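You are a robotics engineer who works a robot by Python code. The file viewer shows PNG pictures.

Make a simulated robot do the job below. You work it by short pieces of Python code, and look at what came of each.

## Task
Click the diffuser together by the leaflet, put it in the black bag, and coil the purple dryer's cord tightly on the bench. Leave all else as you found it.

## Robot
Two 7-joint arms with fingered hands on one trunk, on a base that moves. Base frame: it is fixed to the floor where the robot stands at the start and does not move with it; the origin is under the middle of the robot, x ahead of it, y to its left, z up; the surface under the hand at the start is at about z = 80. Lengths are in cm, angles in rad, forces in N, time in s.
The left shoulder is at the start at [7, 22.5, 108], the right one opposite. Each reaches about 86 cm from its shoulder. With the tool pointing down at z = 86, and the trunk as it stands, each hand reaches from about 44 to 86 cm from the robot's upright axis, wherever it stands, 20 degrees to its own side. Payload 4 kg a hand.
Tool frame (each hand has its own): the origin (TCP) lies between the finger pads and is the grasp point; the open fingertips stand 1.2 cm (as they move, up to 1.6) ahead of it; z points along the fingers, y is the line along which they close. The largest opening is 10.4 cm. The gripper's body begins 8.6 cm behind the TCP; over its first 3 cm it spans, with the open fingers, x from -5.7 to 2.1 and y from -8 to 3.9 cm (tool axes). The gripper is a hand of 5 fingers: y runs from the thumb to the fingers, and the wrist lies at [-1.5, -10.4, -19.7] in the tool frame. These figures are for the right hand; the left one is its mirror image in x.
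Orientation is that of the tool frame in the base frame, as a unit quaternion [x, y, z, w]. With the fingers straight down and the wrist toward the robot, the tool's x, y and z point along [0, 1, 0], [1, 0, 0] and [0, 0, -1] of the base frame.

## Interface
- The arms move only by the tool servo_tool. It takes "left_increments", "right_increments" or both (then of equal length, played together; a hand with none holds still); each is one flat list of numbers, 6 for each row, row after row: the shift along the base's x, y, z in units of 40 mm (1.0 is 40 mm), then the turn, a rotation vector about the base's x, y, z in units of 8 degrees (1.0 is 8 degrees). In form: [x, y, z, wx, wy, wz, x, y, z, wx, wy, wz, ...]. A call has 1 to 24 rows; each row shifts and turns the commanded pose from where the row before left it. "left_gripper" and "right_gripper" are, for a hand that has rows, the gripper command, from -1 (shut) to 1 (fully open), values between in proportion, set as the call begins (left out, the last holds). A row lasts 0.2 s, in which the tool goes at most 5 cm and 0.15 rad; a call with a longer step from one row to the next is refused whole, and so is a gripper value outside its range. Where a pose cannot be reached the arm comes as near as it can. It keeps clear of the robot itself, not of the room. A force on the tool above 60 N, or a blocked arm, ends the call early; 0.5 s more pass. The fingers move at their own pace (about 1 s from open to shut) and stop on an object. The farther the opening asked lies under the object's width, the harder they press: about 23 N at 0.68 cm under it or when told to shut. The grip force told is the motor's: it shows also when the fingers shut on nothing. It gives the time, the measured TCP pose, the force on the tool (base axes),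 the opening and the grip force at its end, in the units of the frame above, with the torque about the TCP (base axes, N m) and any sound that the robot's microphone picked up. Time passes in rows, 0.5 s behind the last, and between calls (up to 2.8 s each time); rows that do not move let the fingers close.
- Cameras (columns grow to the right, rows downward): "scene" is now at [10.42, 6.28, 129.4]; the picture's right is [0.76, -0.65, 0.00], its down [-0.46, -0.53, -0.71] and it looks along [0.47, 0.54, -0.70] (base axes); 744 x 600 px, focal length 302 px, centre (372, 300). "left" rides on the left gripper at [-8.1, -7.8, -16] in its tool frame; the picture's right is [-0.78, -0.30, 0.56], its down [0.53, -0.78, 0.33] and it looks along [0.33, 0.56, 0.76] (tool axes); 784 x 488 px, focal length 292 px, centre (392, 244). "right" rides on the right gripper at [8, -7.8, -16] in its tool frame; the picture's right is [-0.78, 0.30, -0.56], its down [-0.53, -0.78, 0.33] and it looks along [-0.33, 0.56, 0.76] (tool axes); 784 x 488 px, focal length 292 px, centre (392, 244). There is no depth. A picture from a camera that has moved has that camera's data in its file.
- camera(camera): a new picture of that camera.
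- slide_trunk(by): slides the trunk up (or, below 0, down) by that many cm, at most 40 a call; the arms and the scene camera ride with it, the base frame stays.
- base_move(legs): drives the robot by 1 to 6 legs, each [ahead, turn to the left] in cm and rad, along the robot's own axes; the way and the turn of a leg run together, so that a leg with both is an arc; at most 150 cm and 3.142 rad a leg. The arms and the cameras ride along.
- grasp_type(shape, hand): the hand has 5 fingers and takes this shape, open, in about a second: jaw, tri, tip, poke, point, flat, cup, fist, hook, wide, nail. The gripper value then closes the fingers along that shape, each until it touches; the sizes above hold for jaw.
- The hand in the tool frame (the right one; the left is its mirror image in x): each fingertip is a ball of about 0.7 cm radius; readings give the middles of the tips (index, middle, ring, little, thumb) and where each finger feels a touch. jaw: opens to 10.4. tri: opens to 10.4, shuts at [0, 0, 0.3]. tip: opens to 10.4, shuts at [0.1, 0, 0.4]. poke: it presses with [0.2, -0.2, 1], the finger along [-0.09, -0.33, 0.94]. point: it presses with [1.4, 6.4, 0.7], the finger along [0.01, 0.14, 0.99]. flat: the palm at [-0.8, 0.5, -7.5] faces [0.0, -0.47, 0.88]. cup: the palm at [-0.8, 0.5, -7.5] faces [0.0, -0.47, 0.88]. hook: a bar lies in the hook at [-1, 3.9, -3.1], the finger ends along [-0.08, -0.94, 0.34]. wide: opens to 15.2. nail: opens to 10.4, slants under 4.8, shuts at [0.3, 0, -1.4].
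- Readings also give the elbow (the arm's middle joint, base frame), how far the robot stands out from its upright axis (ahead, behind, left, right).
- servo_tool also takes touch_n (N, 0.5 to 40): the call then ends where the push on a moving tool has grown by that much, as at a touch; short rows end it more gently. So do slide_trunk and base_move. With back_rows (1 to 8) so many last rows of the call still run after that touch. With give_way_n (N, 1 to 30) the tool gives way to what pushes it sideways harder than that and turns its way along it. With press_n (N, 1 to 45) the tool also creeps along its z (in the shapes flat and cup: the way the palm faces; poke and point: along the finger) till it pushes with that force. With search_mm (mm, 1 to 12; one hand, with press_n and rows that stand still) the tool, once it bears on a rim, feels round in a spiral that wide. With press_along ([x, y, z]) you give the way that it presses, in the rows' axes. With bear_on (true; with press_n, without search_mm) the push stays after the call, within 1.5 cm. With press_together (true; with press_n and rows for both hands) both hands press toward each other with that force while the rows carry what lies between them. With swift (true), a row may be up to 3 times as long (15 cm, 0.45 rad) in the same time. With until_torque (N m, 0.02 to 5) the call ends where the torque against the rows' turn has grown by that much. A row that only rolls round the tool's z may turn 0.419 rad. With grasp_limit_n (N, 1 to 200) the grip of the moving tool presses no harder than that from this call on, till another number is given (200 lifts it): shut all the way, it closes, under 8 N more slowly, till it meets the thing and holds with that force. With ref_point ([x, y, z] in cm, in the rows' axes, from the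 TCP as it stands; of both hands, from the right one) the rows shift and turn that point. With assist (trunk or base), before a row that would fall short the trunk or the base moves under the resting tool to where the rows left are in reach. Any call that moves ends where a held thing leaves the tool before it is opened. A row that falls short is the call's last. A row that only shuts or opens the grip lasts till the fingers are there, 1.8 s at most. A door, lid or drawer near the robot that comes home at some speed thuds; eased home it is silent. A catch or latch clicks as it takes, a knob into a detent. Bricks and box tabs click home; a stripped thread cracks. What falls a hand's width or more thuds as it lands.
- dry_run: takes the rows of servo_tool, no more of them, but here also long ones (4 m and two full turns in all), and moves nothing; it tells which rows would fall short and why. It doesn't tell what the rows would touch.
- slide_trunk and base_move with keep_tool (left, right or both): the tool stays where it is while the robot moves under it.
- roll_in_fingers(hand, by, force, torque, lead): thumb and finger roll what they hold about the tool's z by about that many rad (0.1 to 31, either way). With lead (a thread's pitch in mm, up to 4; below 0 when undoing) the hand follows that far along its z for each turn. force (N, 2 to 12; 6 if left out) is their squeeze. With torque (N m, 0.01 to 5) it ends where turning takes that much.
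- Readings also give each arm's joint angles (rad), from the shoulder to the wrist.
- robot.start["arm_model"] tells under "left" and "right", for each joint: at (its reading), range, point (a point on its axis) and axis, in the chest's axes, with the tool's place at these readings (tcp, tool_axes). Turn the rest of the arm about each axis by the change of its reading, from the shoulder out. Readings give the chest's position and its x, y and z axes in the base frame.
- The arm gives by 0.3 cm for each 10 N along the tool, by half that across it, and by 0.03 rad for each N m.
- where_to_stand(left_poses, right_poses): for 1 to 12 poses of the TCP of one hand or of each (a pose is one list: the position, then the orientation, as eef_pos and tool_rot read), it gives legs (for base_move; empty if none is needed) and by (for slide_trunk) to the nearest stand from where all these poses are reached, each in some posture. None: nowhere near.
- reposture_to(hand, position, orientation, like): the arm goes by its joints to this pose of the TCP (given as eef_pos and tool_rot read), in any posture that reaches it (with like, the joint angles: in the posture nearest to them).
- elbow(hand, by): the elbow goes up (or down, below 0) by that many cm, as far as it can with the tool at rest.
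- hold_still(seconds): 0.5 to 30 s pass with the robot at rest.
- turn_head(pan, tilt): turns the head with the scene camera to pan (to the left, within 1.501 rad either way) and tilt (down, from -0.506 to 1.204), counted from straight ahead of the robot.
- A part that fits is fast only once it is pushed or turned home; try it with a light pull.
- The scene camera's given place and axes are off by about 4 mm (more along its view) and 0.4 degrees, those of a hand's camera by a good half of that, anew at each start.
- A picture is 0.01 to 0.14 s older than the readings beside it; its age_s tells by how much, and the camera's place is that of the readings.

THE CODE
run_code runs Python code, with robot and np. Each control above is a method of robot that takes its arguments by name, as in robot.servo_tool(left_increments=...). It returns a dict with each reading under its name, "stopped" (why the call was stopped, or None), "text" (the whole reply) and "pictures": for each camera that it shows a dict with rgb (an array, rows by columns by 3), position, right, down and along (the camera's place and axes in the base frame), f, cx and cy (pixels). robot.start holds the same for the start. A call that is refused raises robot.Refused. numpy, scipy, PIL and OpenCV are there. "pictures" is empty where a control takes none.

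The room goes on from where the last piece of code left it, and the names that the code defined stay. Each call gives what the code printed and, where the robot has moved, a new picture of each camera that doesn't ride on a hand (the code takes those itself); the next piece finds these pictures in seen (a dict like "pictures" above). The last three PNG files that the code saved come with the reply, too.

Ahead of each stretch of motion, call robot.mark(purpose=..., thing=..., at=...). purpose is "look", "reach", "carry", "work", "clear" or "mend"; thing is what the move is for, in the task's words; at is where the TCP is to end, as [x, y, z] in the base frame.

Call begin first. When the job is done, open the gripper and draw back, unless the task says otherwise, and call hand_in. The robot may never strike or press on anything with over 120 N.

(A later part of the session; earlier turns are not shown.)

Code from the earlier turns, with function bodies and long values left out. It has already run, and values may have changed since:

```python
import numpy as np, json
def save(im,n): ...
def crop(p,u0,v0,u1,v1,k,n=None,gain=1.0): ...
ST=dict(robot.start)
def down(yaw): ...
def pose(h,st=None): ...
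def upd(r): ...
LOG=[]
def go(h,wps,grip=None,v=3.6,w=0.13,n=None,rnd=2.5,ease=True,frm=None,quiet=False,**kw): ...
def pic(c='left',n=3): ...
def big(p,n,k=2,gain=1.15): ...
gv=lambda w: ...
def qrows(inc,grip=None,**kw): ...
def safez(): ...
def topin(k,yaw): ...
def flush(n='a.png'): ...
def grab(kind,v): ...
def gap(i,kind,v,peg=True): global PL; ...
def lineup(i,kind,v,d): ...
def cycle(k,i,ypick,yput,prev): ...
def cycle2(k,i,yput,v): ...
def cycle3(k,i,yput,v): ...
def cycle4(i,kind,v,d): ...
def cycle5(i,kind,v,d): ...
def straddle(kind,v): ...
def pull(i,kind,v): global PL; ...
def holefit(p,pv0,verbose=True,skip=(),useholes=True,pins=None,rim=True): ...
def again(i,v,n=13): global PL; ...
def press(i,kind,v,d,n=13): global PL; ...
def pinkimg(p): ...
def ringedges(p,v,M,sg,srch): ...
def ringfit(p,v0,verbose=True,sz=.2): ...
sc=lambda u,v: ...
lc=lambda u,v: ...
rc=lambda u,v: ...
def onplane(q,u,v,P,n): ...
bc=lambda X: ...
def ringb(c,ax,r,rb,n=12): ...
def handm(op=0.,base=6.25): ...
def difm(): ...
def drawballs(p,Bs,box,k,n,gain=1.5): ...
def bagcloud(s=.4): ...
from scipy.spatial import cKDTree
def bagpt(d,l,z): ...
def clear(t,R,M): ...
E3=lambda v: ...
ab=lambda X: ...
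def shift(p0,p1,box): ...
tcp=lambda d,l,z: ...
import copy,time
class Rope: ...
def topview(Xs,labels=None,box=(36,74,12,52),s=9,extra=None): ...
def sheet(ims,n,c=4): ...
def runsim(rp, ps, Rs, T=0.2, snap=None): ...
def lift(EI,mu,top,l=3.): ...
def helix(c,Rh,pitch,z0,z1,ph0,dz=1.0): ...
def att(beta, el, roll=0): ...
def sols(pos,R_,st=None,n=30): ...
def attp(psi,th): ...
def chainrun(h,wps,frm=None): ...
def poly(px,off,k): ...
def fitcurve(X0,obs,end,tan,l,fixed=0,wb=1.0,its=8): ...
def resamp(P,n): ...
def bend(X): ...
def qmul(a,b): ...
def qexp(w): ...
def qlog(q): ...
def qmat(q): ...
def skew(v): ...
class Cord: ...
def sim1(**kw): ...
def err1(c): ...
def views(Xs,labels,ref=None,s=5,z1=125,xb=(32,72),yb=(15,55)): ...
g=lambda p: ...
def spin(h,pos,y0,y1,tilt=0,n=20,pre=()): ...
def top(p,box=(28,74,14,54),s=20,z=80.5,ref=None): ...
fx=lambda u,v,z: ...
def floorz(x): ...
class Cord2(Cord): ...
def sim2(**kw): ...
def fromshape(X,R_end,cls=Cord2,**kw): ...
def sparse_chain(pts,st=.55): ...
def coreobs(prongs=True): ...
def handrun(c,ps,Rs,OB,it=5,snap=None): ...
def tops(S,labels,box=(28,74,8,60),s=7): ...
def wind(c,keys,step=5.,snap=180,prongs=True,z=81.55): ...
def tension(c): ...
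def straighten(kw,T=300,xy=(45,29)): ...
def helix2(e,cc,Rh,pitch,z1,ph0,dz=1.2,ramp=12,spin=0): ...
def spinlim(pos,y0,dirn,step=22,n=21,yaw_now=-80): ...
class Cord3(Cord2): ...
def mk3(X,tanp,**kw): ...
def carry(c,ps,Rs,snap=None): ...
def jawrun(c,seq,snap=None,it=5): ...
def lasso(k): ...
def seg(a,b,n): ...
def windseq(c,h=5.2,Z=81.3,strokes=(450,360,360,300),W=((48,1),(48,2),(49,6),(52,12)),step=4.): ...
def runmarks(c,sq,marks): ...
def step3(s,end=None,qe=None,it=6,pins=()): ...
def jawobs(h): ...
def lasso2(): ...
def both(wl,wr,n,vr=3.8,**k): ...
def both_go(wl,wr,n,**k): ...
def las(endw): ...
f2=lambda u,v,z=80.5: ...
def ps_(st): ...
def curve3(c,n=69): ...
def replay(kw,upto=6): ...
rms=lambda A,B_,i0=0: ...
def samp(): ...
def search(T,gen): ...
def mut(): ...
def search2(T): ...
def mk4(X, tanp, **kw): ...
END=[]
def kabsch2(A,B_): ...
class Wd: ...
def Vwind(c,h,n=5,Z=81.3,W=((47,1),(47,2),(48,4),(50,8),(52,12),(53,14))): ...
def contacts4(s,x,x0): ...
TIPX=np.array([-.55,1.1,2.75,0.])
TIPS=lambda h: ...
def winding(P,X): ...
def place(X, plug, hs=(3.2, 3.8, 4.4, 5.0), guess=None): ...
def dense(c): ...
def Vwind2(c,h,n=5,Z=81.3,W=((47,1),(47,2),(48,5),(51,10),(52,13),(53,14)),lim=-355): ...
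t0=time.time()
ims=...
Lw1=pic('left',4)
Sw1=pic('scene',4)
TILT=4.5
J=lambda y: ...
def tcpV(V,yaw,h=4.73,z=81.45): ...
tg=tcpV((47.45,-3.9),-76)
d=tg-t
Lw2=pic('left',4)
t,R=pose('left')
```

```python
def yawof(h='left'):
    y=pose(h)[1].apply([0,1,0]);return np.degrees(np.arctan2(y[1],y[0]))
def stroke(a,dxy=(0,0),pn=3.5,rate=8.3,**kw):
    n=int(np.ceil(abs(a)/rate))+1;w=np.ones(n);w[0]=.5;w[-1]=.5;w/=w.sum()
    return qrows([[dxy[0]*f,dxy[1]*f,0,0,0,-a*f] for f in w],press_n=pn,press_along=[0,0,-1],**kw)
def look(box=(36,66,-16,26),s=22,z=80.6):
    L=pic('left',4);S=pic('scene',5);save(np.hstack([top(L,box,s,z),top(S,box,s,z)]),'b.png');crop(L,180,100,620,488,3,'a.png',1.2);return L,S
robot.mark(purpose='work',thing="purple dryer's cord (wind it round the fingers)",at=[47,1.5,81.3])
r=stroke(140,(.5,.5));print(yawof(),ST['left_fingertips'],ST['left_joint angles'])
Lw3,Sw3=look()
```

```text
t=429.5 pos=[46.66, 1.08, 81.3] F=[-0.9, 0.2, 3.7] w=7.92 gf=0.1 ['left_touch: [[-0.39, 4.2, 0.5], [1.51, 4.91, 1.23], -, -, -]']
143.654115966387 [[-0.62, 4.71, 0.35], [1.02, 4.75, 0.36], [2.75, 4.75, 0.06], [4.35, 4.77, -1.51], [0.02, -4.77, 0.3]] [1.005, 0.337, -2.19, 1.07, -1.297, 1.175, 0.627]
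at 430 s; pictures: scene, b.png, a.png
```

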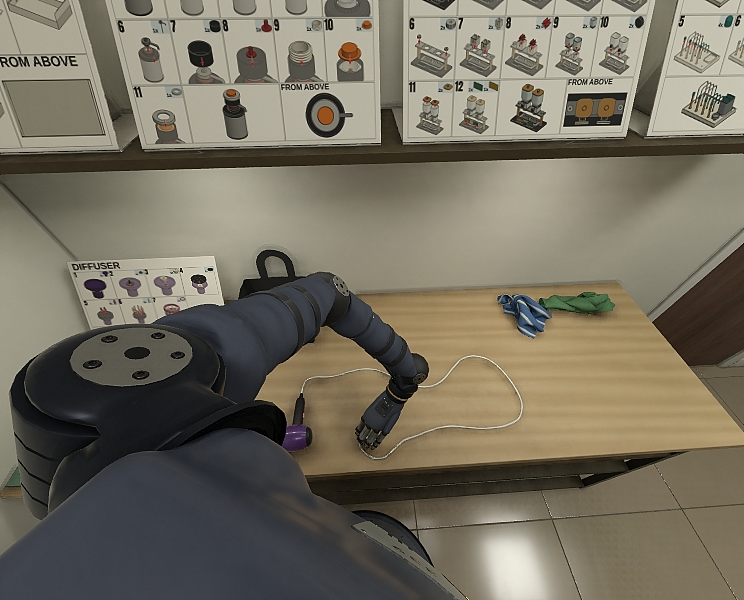

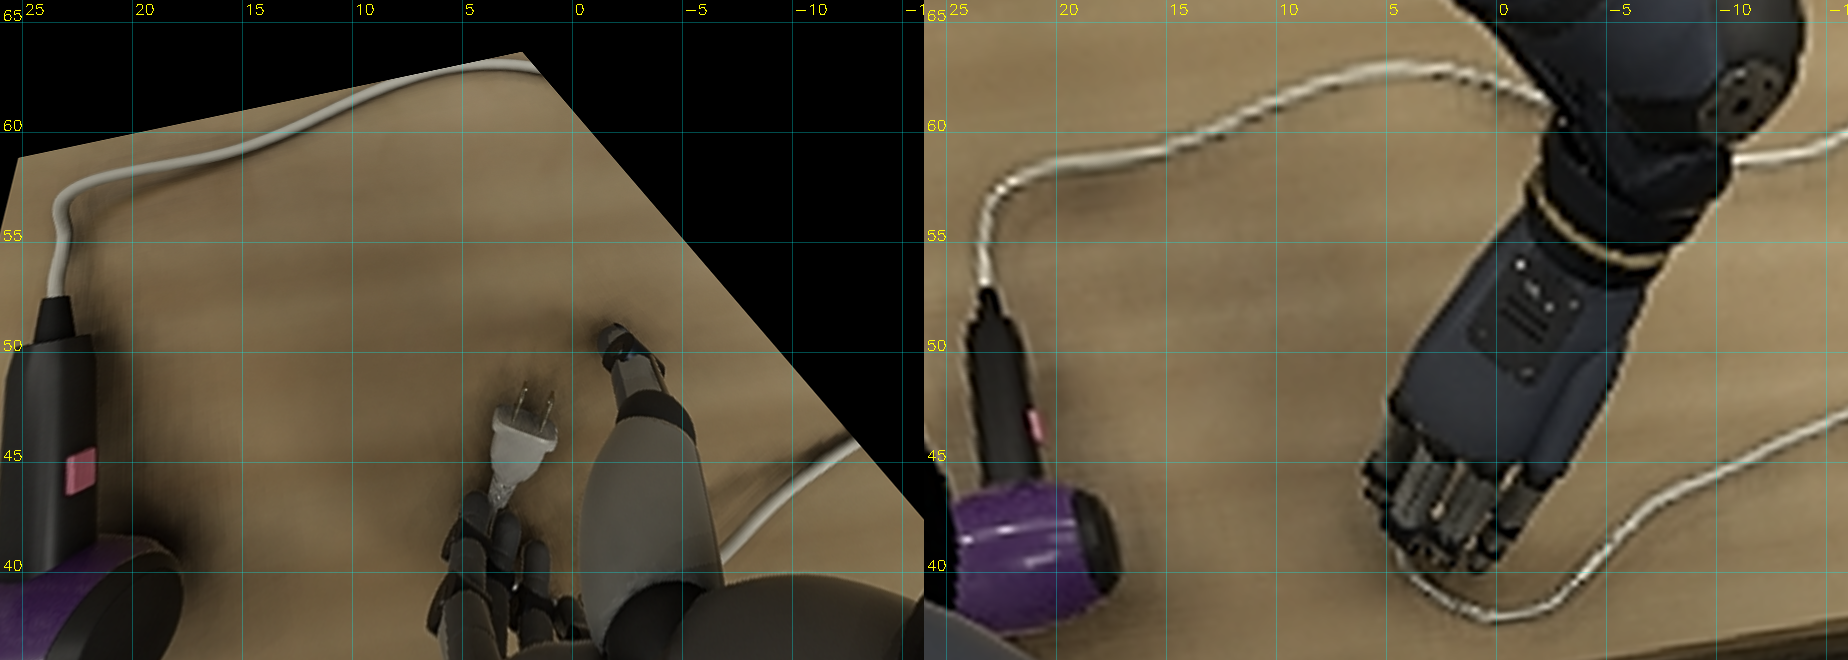

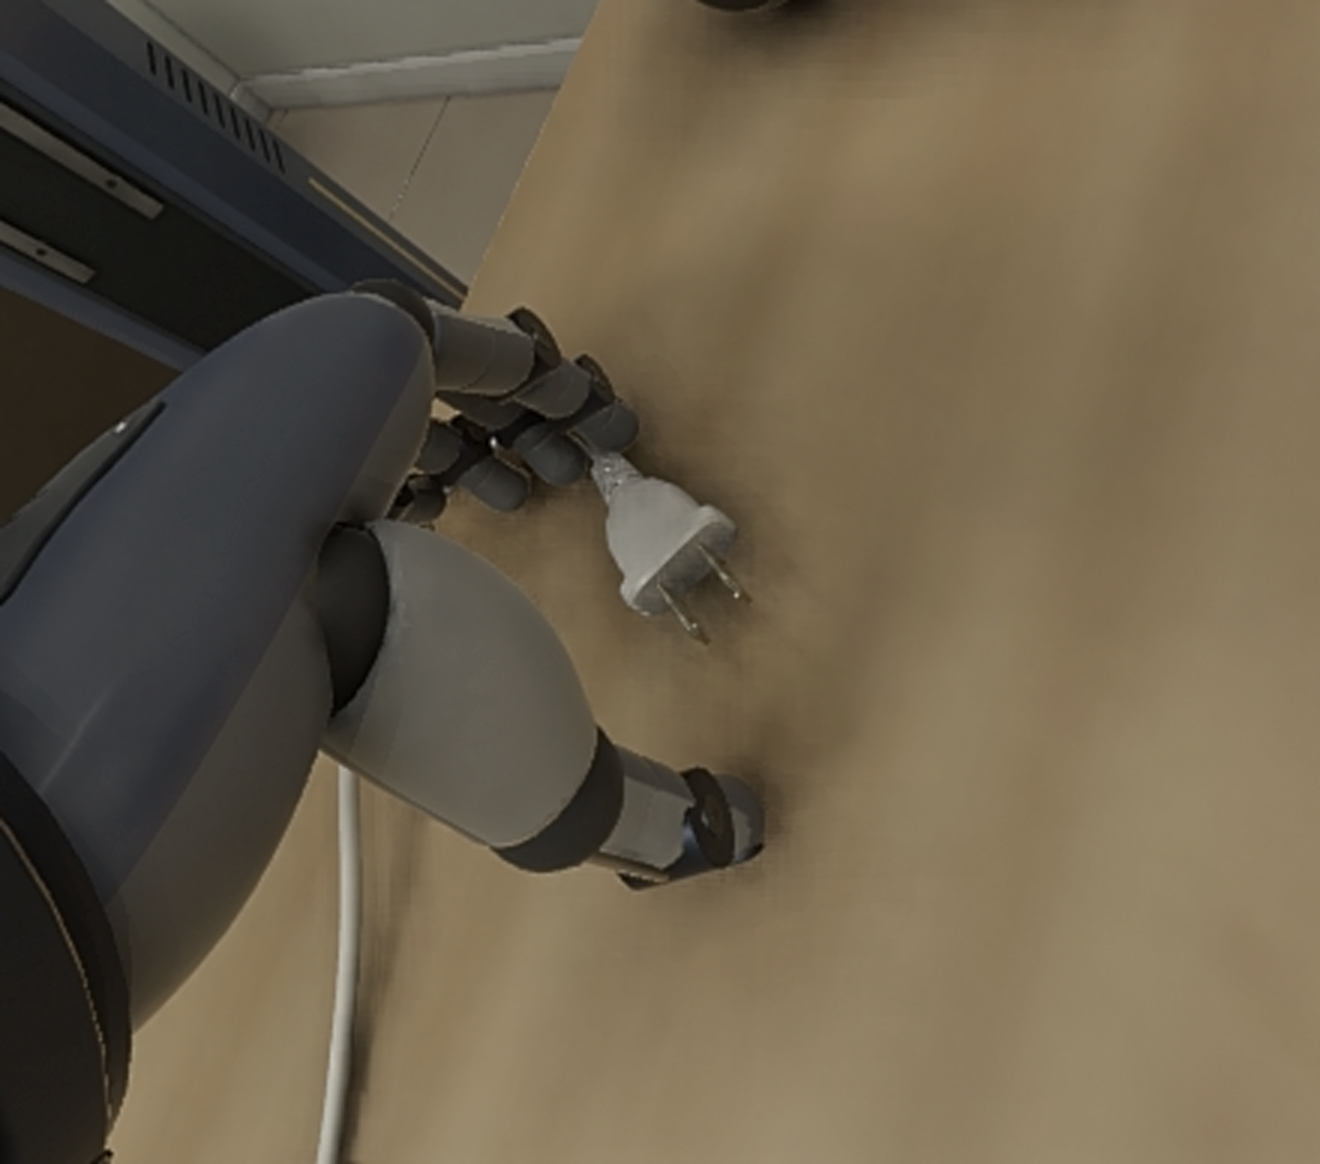

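```python
import inspect
L,S=look()
print(pose('left'), yawof())
```

```text
(array([46.66,  1.08, 81.3 ]), Rotation.from_matrix(array([[-0.59, -0.81,  0.04],
                            [-0.8 ,  0.59,  0.07],
                            [-0.08,  0.01, -1.  ]]))) 143.654115966387
at 430 s; pictures: b.png, a.png
```

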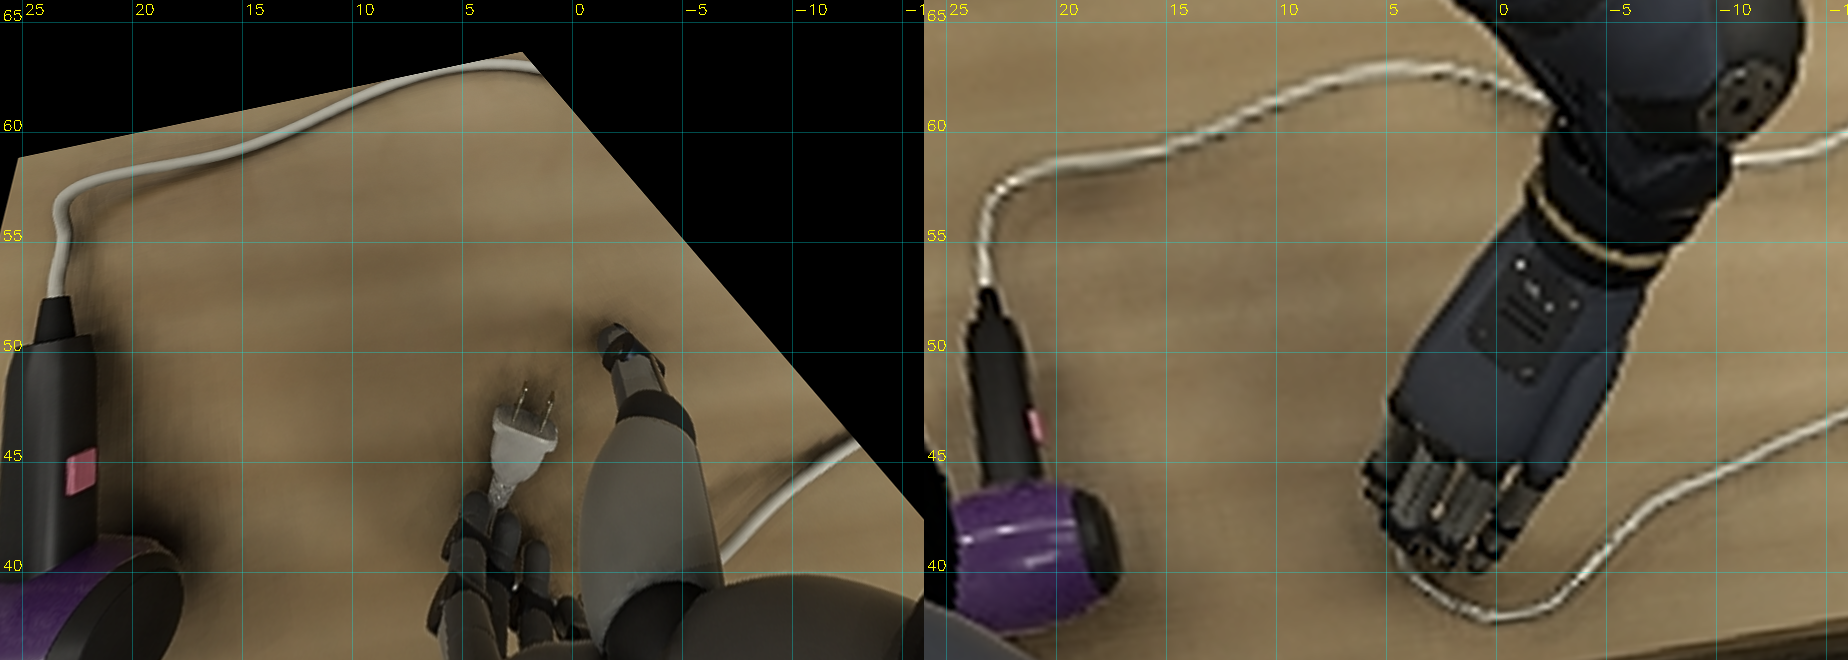

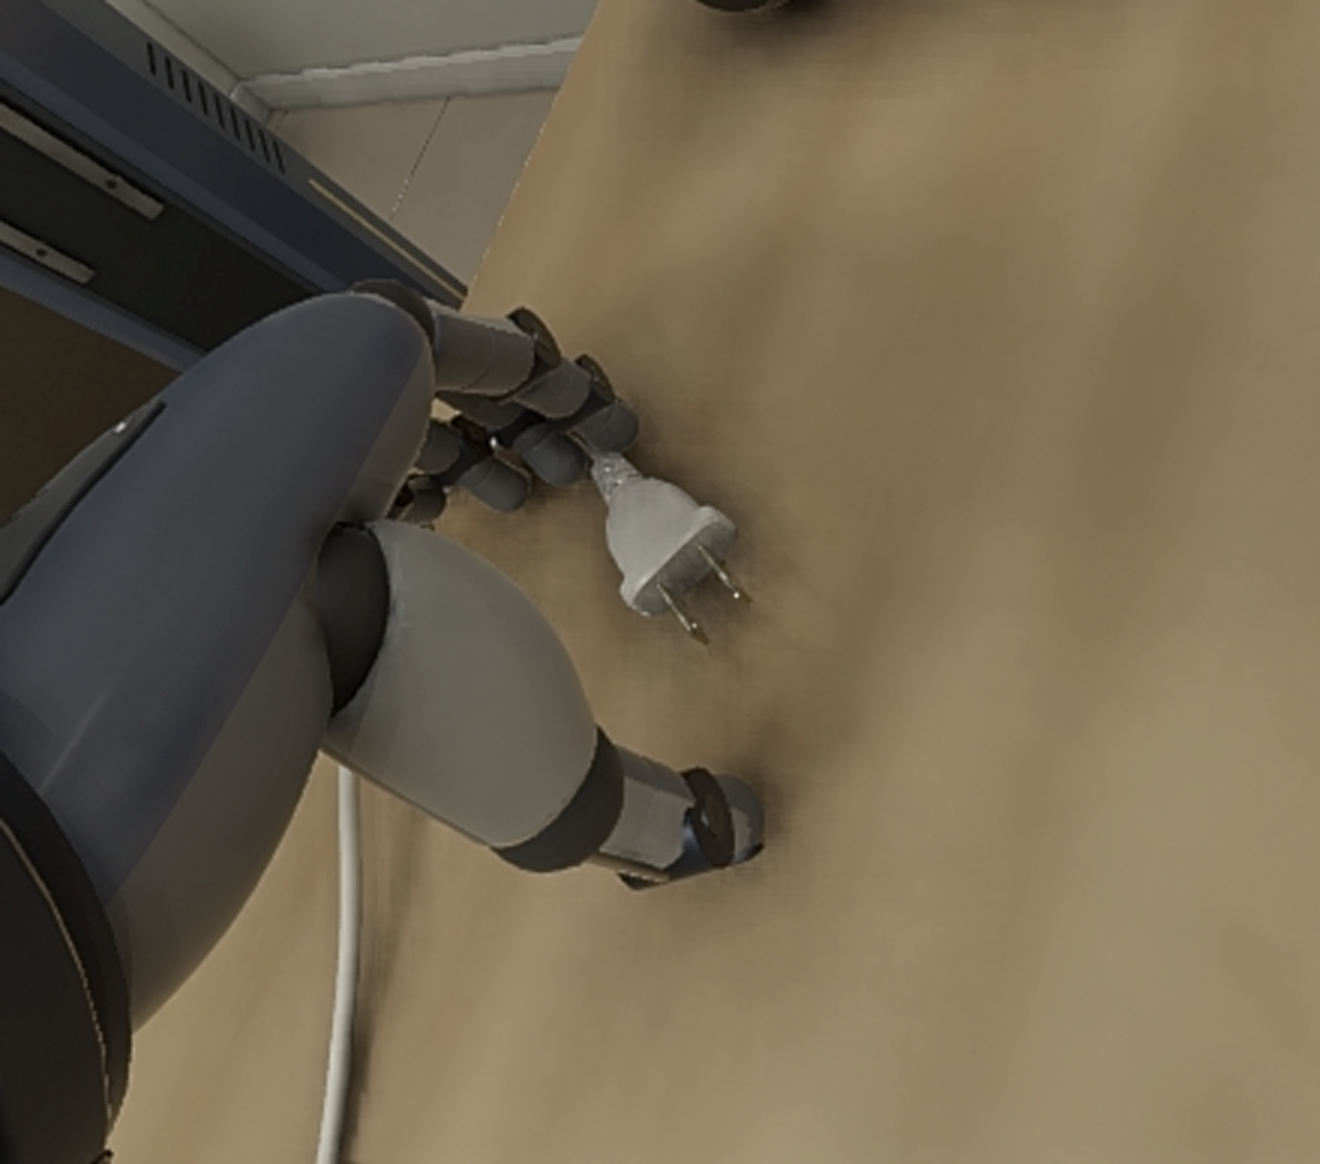

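```python
robot.mark(purpose='work',thing="purple dryer's cord",at=[47.7,1.3,81.3])
r=stroke(130,(1.0,0.2))
print(yawof())
L,S=look()
```

```text
t=433.6 pos=[47.54, 1.28, 81.27] F=[-0.7, 0.6, 4.8] w=7.88 gf=0.1 ['left_touch: [[-0.41, 4.1, 0.6], [1.57, 4.67, 1.3], -, -, -]']
13.609717823280144
at 434 s; pictures: scene, b.png, a.png
```

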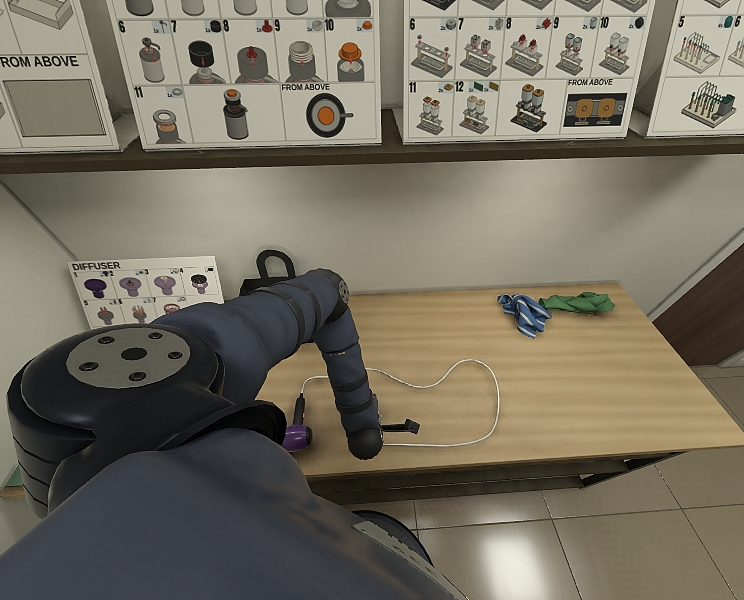

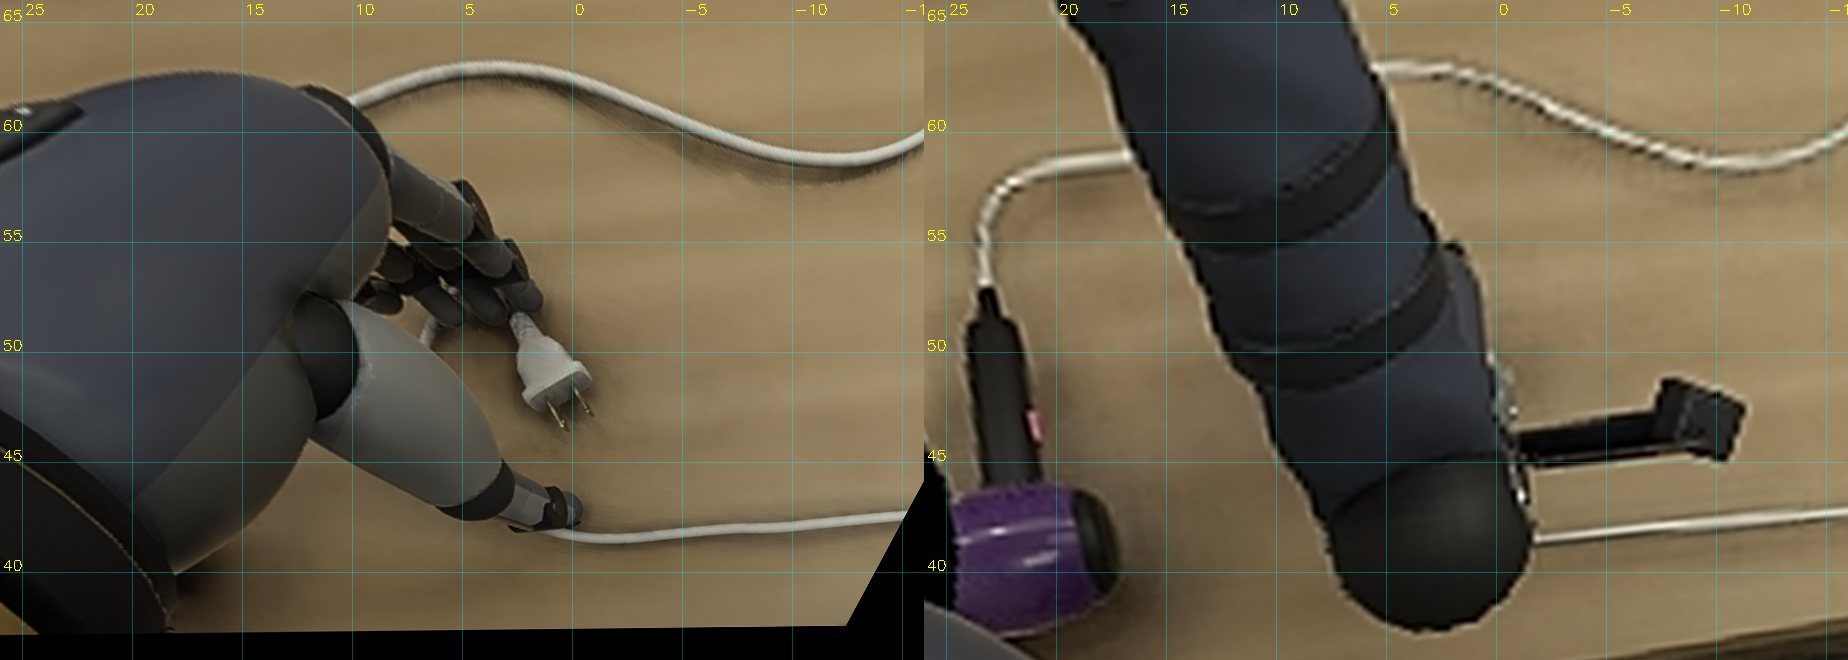

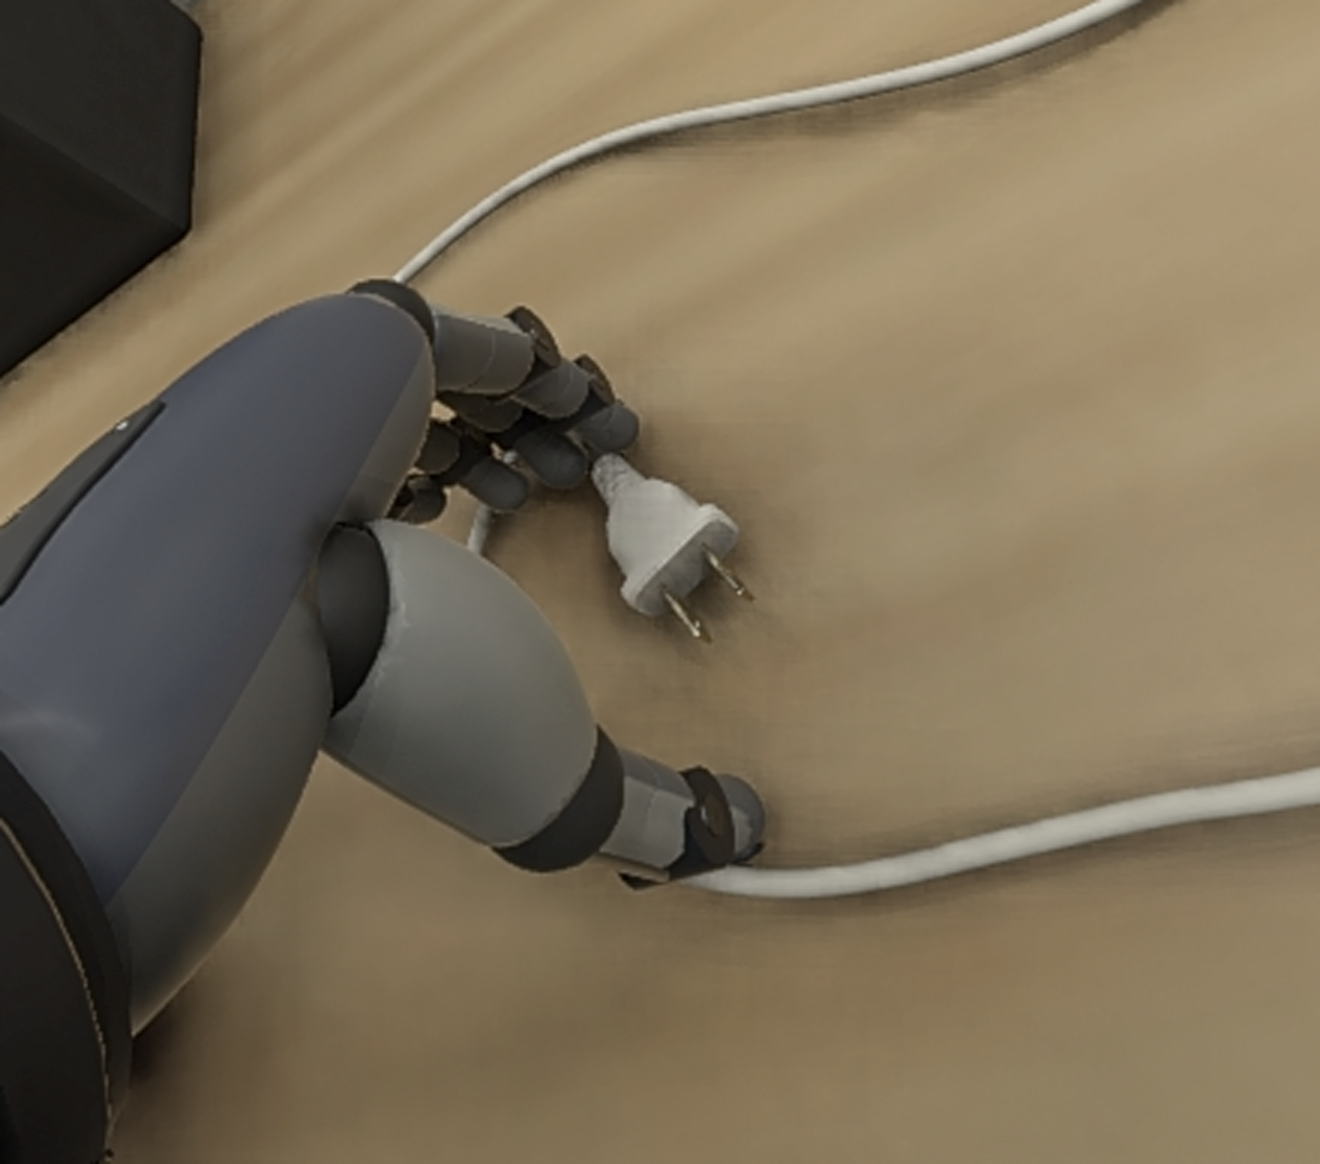

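```python
robot.mark(purpose='clear',thing="purple dryer's cord",at=[47.5,1.3,85.0])
P_end1=pose('left')
r=qrows([[0,0,.4],[0,0,.7],[0,0,.9],[0,0,.9],[0,0,.6]])
L,S=look()
print(ST.keys())
```

```text
t=435.0 pos=[47.73, 1.44, 84.56] F=[0.9, -0.3, -0.3] w=7.93 gf=0.0 []
dict_keys(['stopped', 'text', 'time_s', 'left_eef_pos', 'left_tool_rot', 'left_wrist_force', 'left_moment', 'left_gripper_width', 'left_finger_force', 'left_shape', 'left_fingertips', 'left_joint angles', 'left_elbow', 'right_eef_pos', 'right_tool_rot', 'right_wrist_force', 'right_moment', 'right_gripper_width', 'right_finger_force', 'right_shape', 'right_fingertips', 'right_joint angles', 'right_elbow', 'trunk travel left (down, up)', 'robot x, y, heading', 'stands out', 'chest position', 'chest axes', 'head pan, tilt', 'pictures', 'arm_model', "left joints allow a turn about the tool's z of", 'left_mean force', 'left_touch', 'right_mean force', 'the left tool went since the first touch', 'heard', 'stopped in row 8 (left hand)', 'stopped in row 3 (left hand)', 'stopped in row 2 (left hand)', 'stopped in row 4 (left hand)', 'stopped in row 7 (left hand)', "right joints allow a turn about the tool's z of"])
at 435 s; pictures: scene, b.png, a.png
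```

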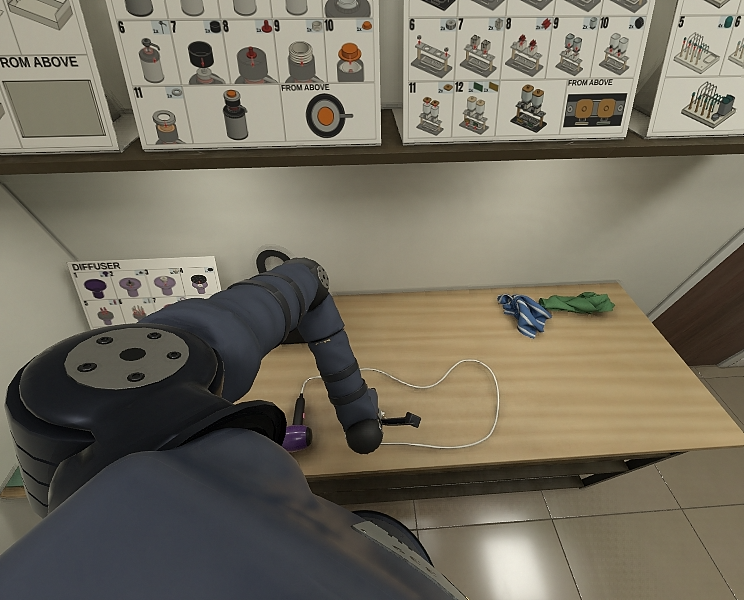

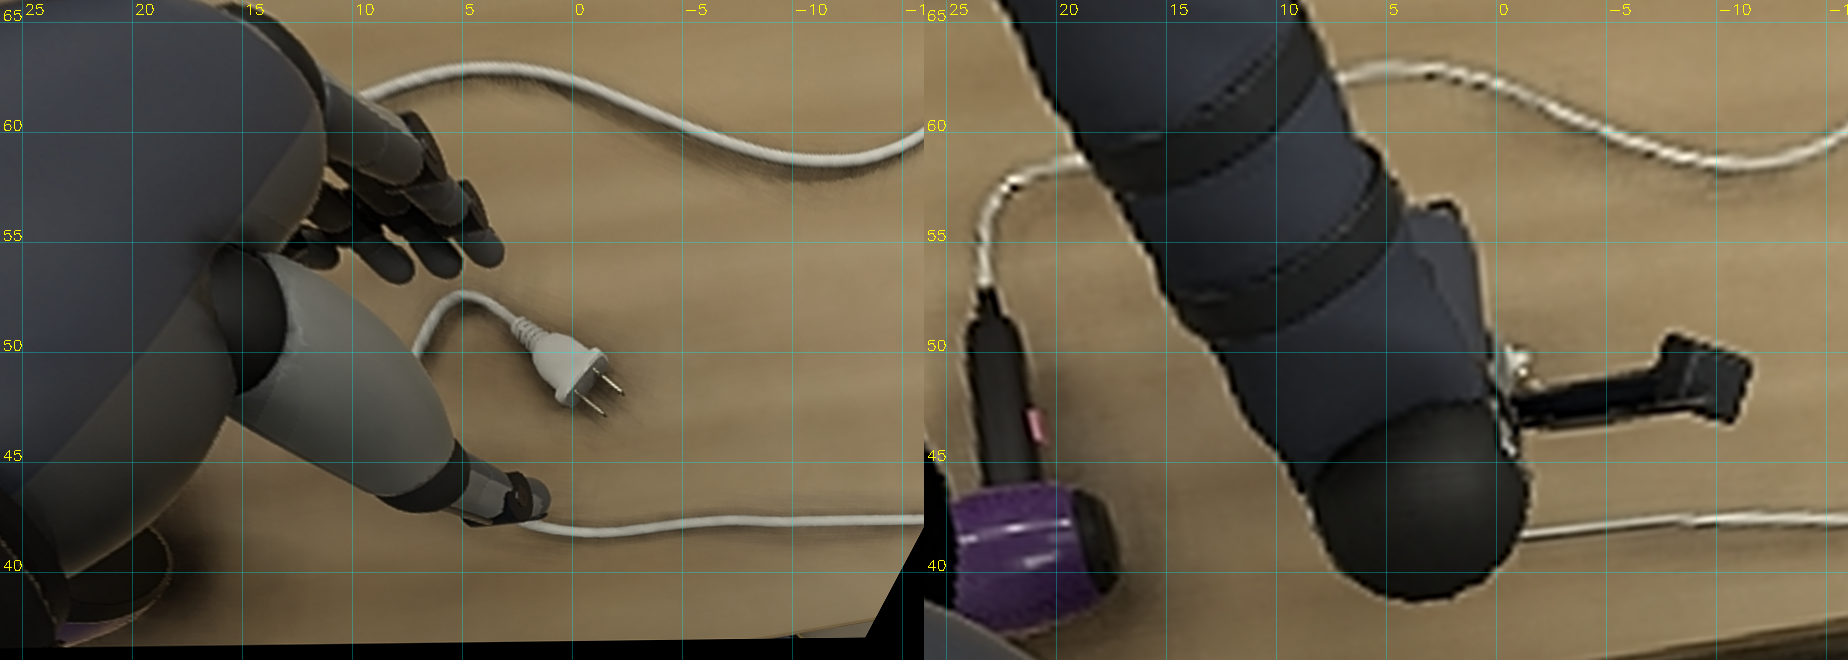

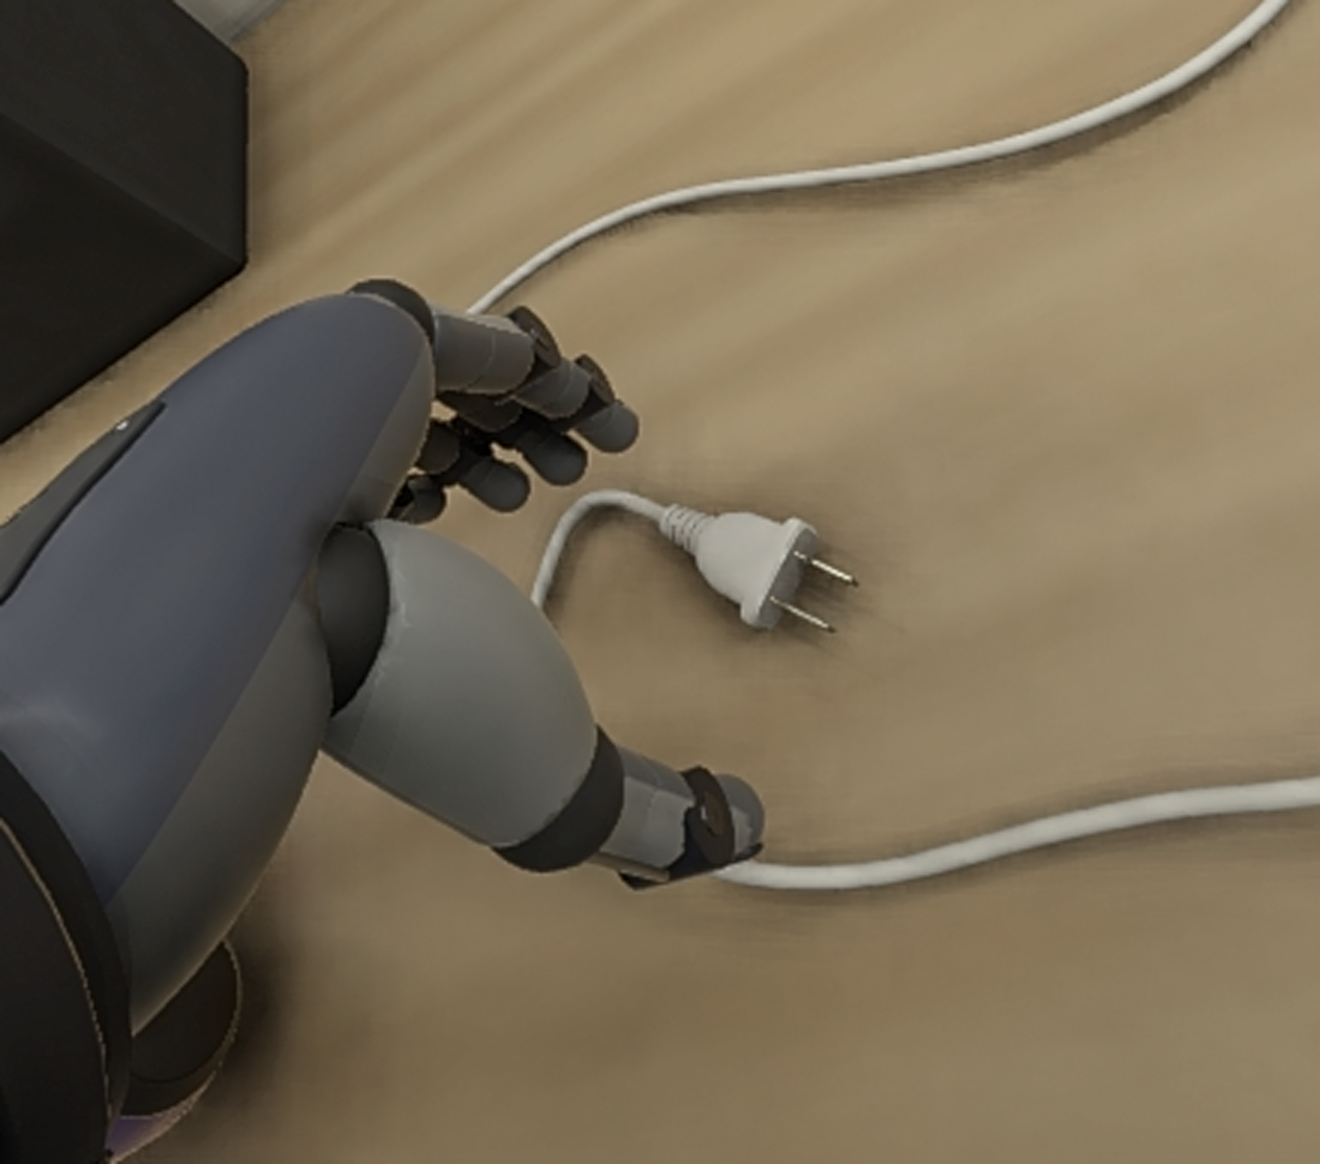

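```python
def turnback(a,dxyz=(0,0,0),rate=17,**kw):
    n=int(np.ceil(abs(a)/rate))+2;w=np.ones(n);w[0]=w[-1]=.35;w[1]=w[-2]=.75;w/=w.sum()
    return qrows([[dxyz[0]*f,dxyz[1]*f,dxyz[2]*f,0,0,a*f] for f in w],swift=True,**kw)
p0=pose('left')[0]
tg=tcpV((52,3.2),55,z=85.2);print(tg)
ys=np.linspace(-346,55,21)[1:]
chainrun('left',[(p0+(tg-p0)*(i+1)/20,J(y)) for i,y in enumerate(ys)])
```

```text
[49.43 -0.77 85.2 ]
at 435 s; pictures: scene
```

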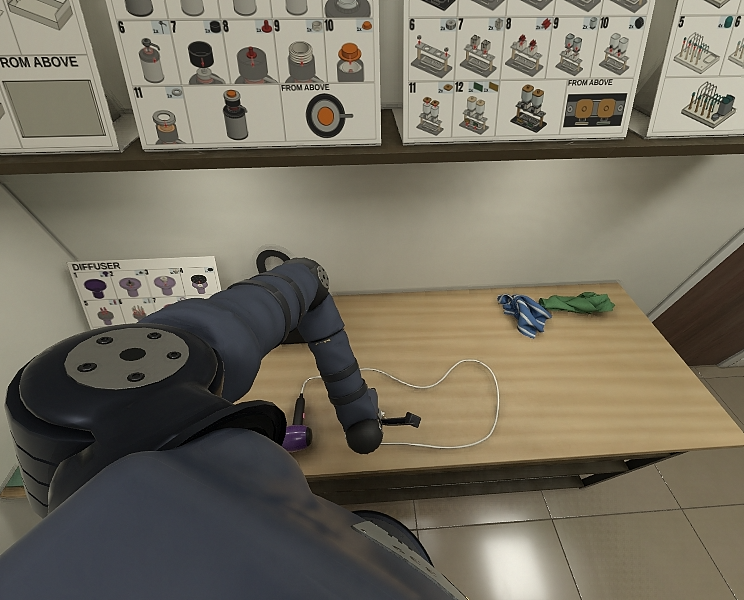

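```python
print(chainrun('left',[(p0+(tg-p0)*(i+1)/20,J(y)) for i,y in enumerate(ys)]))
print(ST['left_joint angles'],ST['left_elbow'])
```

```text
left hand would fall short: row 16, 17, 18, 19, 20 (row 16: the arm would meet the robot's body; short by 0.1 cm and 0.175 rad; another posture of the arm reaches the last pose; with assist the robot looks for a place from which the rows are in reach)
left fingertips at the last pose, as now bent (base frame): [[52.4, 2.6, 84.9], [51.1, 3.6, 84.7], [49.7, 4.6, 85.0], [48.3, 5.6, 86.4], [46.5, -4.9, 84.9]]
[1.051, 0.456, -2.464, 1.752, -2.866, 1.375, -0.199] [52.65, 14.39, 127.41]
at 435 s; pictures: scene
```

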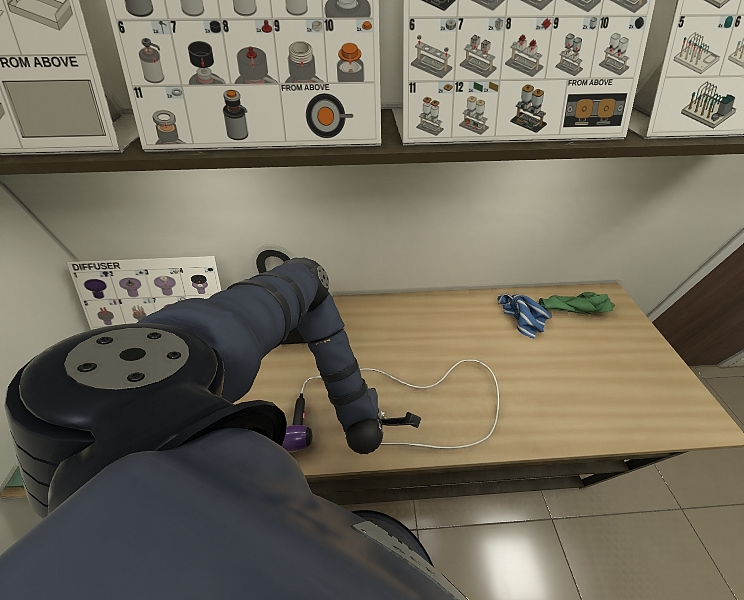

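```python
import re
am=robot.start['arm_model']['left']
print(am if not isinstance(am,dict) else {k:(v if k!='joints' else [(j['range']) for j in v]) for k,v in am.items()})
for t in LOG[-12:]:
    m=re.findall(r'(left_eef_pos[^\n]*|left_joint angles[^\n]*|left_elbow[^\n]*)',t);print(m)
print(ST['text'])
```

```text
{'at': [1.11893, 2.13227, -0.56426, 2.32548, 1.93173, -1.22627, 0.40666], 'range': [[-1.15192, 2.96706], [-0.40143, 2.56563], [-2.56563, 2.56563], [0.03491, 2.51327], [-2.86234, 2.86234], [-2.00713, 2.00713], [-3.00197, 3.00197]], 'point': [[6.99, 15.48, 0.01], [6.99, 22.48, 0.01], [2.25, 30.86, 2.31], [-7.27, 50.98, 8.81], [1.96, 48.91, 12.41], [20.8, 41.06, 17.69], [24.11, 41.06, 13.3]], 'axis': [[0.0, -1.0, -0.0002], [0.4365, -0.0002, 0.8997], [0.479, -0.8464, -0.2326], [0.41, 0.45, -0.7933], [-0.8936, 0.3724, -0.2506], [-0.3157, -0.9183, -0.239], [-0.6021, -0.0008, 0.7984]], 'slides': [False, False, False, False, False, False, False], 'tcp': [31.25, 39.58, -2.03], 'tool_axes': [[-0.0001, 1.0, 0.001], [1.0, 0.0001, 0.0004], [0.0004, 0.001, -1.0]]}
['left_eef_pos: [56.99, -52.1, 126.95]', 'left_joint angles: [1.314, 0.035, -1.428, 1.148, 0.456, -0.656, 2.169]', 'left_elbow: [51.15, -0.95, 136.02]']
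['left_eef_pos: [45.09, -15.88, 91.31]', 'left_joint angles: [1.384, 0.375, -2.475, 1.529, 0.178, 0.115, 1.091]', 'left_elbow: [55.88, 10.08, 136.45]']
['left_eef_pos: [47.43, 0.02, 82.33]', 'left_joint angles: [1.058, 0.485, -2.234, 1.11, -0.84, 0.906, 0.768]', 'left_elbow: [53.06, 14.8, 128.17]']
['left_eef_pos: [47.41, -0.13, 81.82]', 'left_joint angles: [1.018, 0.492, -2.164, 1.087, -0.904, 0.934, 0.787]', 'left_elbow: [52.51, 15.43, 127.37]']
['left_eef_pos: [47.41, -0.14, 81.79]', 'left_joint angles: [1.018, 0.492, -2.166, 1.087, -0.904, 0.934, 0.787]', 'left_elbow: [52.51, 15.43, 127.37]']
['left_eef_pos: [47.5, 0.05, 86.28]', 'left_joint angles: [1.14, 0.576, -2.197, 1.292, -0.946, 0.92, 0.894]', 'left_elbow: [54.18, 17.41, 130.73]']
['left_eef_pos: [47.46, 1.02, 85.55]', 'left_joint angles: [0.958, 0.927, -2.143, 1.677, -0.553, -0.161, 1.557]', 'left_elbow: [51.51, 29.57, 130.68]']
['left_eef_pos: [46.14, 0.63, 83.09]', 'left_joint angles: [0.773, 0.909, -1.976, 1.618, -0.539, -0.213, 1.656]', 'left_elbow: [49.15, 29.79, 127.51]']
['left_eef_pos: [46.14, 0.65, 81.36]', 'left_joint angles: [0.686, 0.881, -1.888, 1.541, -0.593, -0.176, 1.669]', 'left_elbow: [48.26, 29.83, 125.78]']
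['left_eef_pos: [46.66, 1.08, 81.3]', 'left_joint angles: [1.005, 0.337, -2.19, 1.07, -1.297, 1.175, 0.627]', 'left_elbow: [51.33, 10.99, 125.63]']
['left_eef_pos: [47.54, 1.28, 81.27]', 'left_joint angles: [1.037, 0.33, -2.58, 1.62, -2.812, 1.295, -0.089]', 'left_elbow: [51.5, 10.48, 126.31]']
['left_eef_pos: [47.73, 1.44, 84.56]', 'left_joint angles: [1.051, 0.456, -2.464, 1.752, -2.866, 1.375, -0.199]', 'left_elbow: [52.65, 14.39, 127.41]']
time_s: 435.0
left_eef_pos: [47.73, 1.44, 84.56]
left_tool_rot: [0.617, 0.786, -0.024, 0.033]
left_wrist_force: [0.9, -0.3, -0.3]
left_moment: [0.02, -0.02, -0.02]
left_gripper_width: 7.93
left_finger_force: 0.0
left_shape: jaw
left_fingertips: [[-0.62, 4.71, 0.35], [1.1, 4.8, 0.42], [2.75, 4.75, 0.06], [4.35, 4.77, -1.51], [0.02, -4.77, 0.3]]
left_joint angles: [1.051, 0.456, -2.464, 1.752, -2.866, 1.375, -0.199]
left_elbow: [52.65, 14.39, 127.41]
right_eef_pos: [9.14, -57.39, 108.0]
right_tool_rot: [0.71, 0.705, -0.002, 0.001]
right_wrist_force: [-0.7, 0.6, -0.7]
right_moment: [0.01, 0.02, 0.03]
right_gripper_width: 10.38
right_finger_force: 0.2
right_shape: jaw
right_fingertips: [[0.53, 5.79, 0.33], [-1.09, 5.98, 0.41], [-2.74, 5.92, 0.01], [-4.3, 5.69, -1.87], [0.05, -5.93, 0.18]]
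right_joint angles: [-0.36, 2.079, -0.857, 1.948, -2.119, -0.428, -2.744]
right_elbow: [-8.36, -51.88, 157.2]
left joints allow a turn about the tool's z of: [0.0, -4.363]
trunk travel left (down, up): [-93.2, 0.8]
robot x, y, heading: [6.53, -0.13, -0.533]
stands out: [40.1, 27.0, 43.6, 60.7]
chest position: [6.56, 0.01, 143.8]
chest axes: [[0.862, -0.5068, 0.0], [0.5068, 0.862, 0.0], [0.0, 0.0, 1.0]]
head pan, tilt: [0.649, 0.85]
at 435 s; pictures: none, as the robot has not moved
```

```python
def trial(y1,n=24,bump=(0,0,0),tg=tg,y0=-346):
    p0=pose('left')[0];w=[]
    for i in range(1,n+1):
        f=i/n;y=y0+(y1-y0)*f
        b=np.exp(-((y+15)/50)**2)
        w.append((p0+(tg-p0)*f+np.array(bump)*b,J(y)))
    return chainrun('left',w).split('\n')[0][:230]
for y1 in (-40,-20,0,20,55): print(y1,trial(y1))
for b in [(3,0,0),(6,0,0),(0,-4,0),(0,4,0),(4,-4,0),(4,4,0),(0,0,5)]: print(b,trial(55,bump=b))
```

```text
-40 every row is in reach
-20 left hand would fall short: row 23, 24 (row 23: joint 5, 7 at its end (1 is at the shoulder); short by 0.2 cm and 0.07 rad; another posture of the arm reaches the last pose; with assist the robot looks for a place from which the r
0 left hand would fall short: row 22, 23, 24 (row 22: joint 5, 7 at its end (1 is at the shoulder); short by 0.3 cm and 0.14 rad; another posture of the arm reaches the last pose; with assist the robot looks for a place from which t
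20 left hand would fall short: row 21, 22, 23, 24 (row 21: joint 5, 7 at its end (1 is at the shoulder); short by 0.2 cm and 0.209 rad; another posture of the arm reaches the last pose; with assist the robot looks for a place from wh
55 left hand would fall short: row 19, 20, 21, 22, 23, 24 (row 19: the arm would meet the robot's body; short by 0.0 cm and 0.122 rad; another posture of the arm reaches the last pose; with assist the robot looks for a place from whi
(3, 0, 0) left hand would fall short: row 19, 20, 21, 22, 23, 24 (row 19: joint 5, 7 at its end (1 is at the shoulder); short by 0.2 cm and 0.105 rad; another posture of the arm reaches the last pose; with assist the robot looks for a place
(6, 0, 0) left hand would fall short: row 19, 20, 21, 22, 23, 24 (row 19: joint 5, 7 at its end (1 is at the shoulder); short by 0.3 cm and 0.052 rad; another posture of the arm reaches the last pose; with assist the robot looks for a place
(0, -4, 0) left hand would fall short: row 19, 20, 21, 22, 23, 24 (row 19: joint 5, 7 at its end (1 is at the shoulder); short by 0.9 cm and 0.227 rad; another posture of the arm reaches the last pose; with assist the robot looks for a place
(0, 4, 0) left hand would fall short: row 20, 21, 22, 23, 24 (row 20: the arm would meet the robot's body; short by 0.2 cm and 0.279 rad; another posture of the arm reaches the last pose; with assist the robot looks for a place from which t
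(4, -4, 0) left hand would fall short: row 19, 20, 21, 22, 23, 24 (row 19: joint 5, 7 at its end (1 is at the shoulder); short by 0.9 cm and 0.175 rad; another posture of the arm reaches the last pose; with assist the robot looks for a place
(4, 4, 0) left hand would fall short: row 20, 21, 22, 23, 24 (row 20: the arm would meet the robot's body; short by 0.3 cm and 0.279 rad; another posture of the arm reaches the last pose; with assist the robot looks for a place from which t
(0, 0, 5) left hand would fall short: row 19, 20, 21, 22, 23, 24 (row 19: joint 5, 7 at its end (1 is at the shoulder); short by 0.7 cm and 0.157 rad; another posture of the arm reaches the last pose; with assist the robot looks for a place
at 435 s; pictures: scene
```

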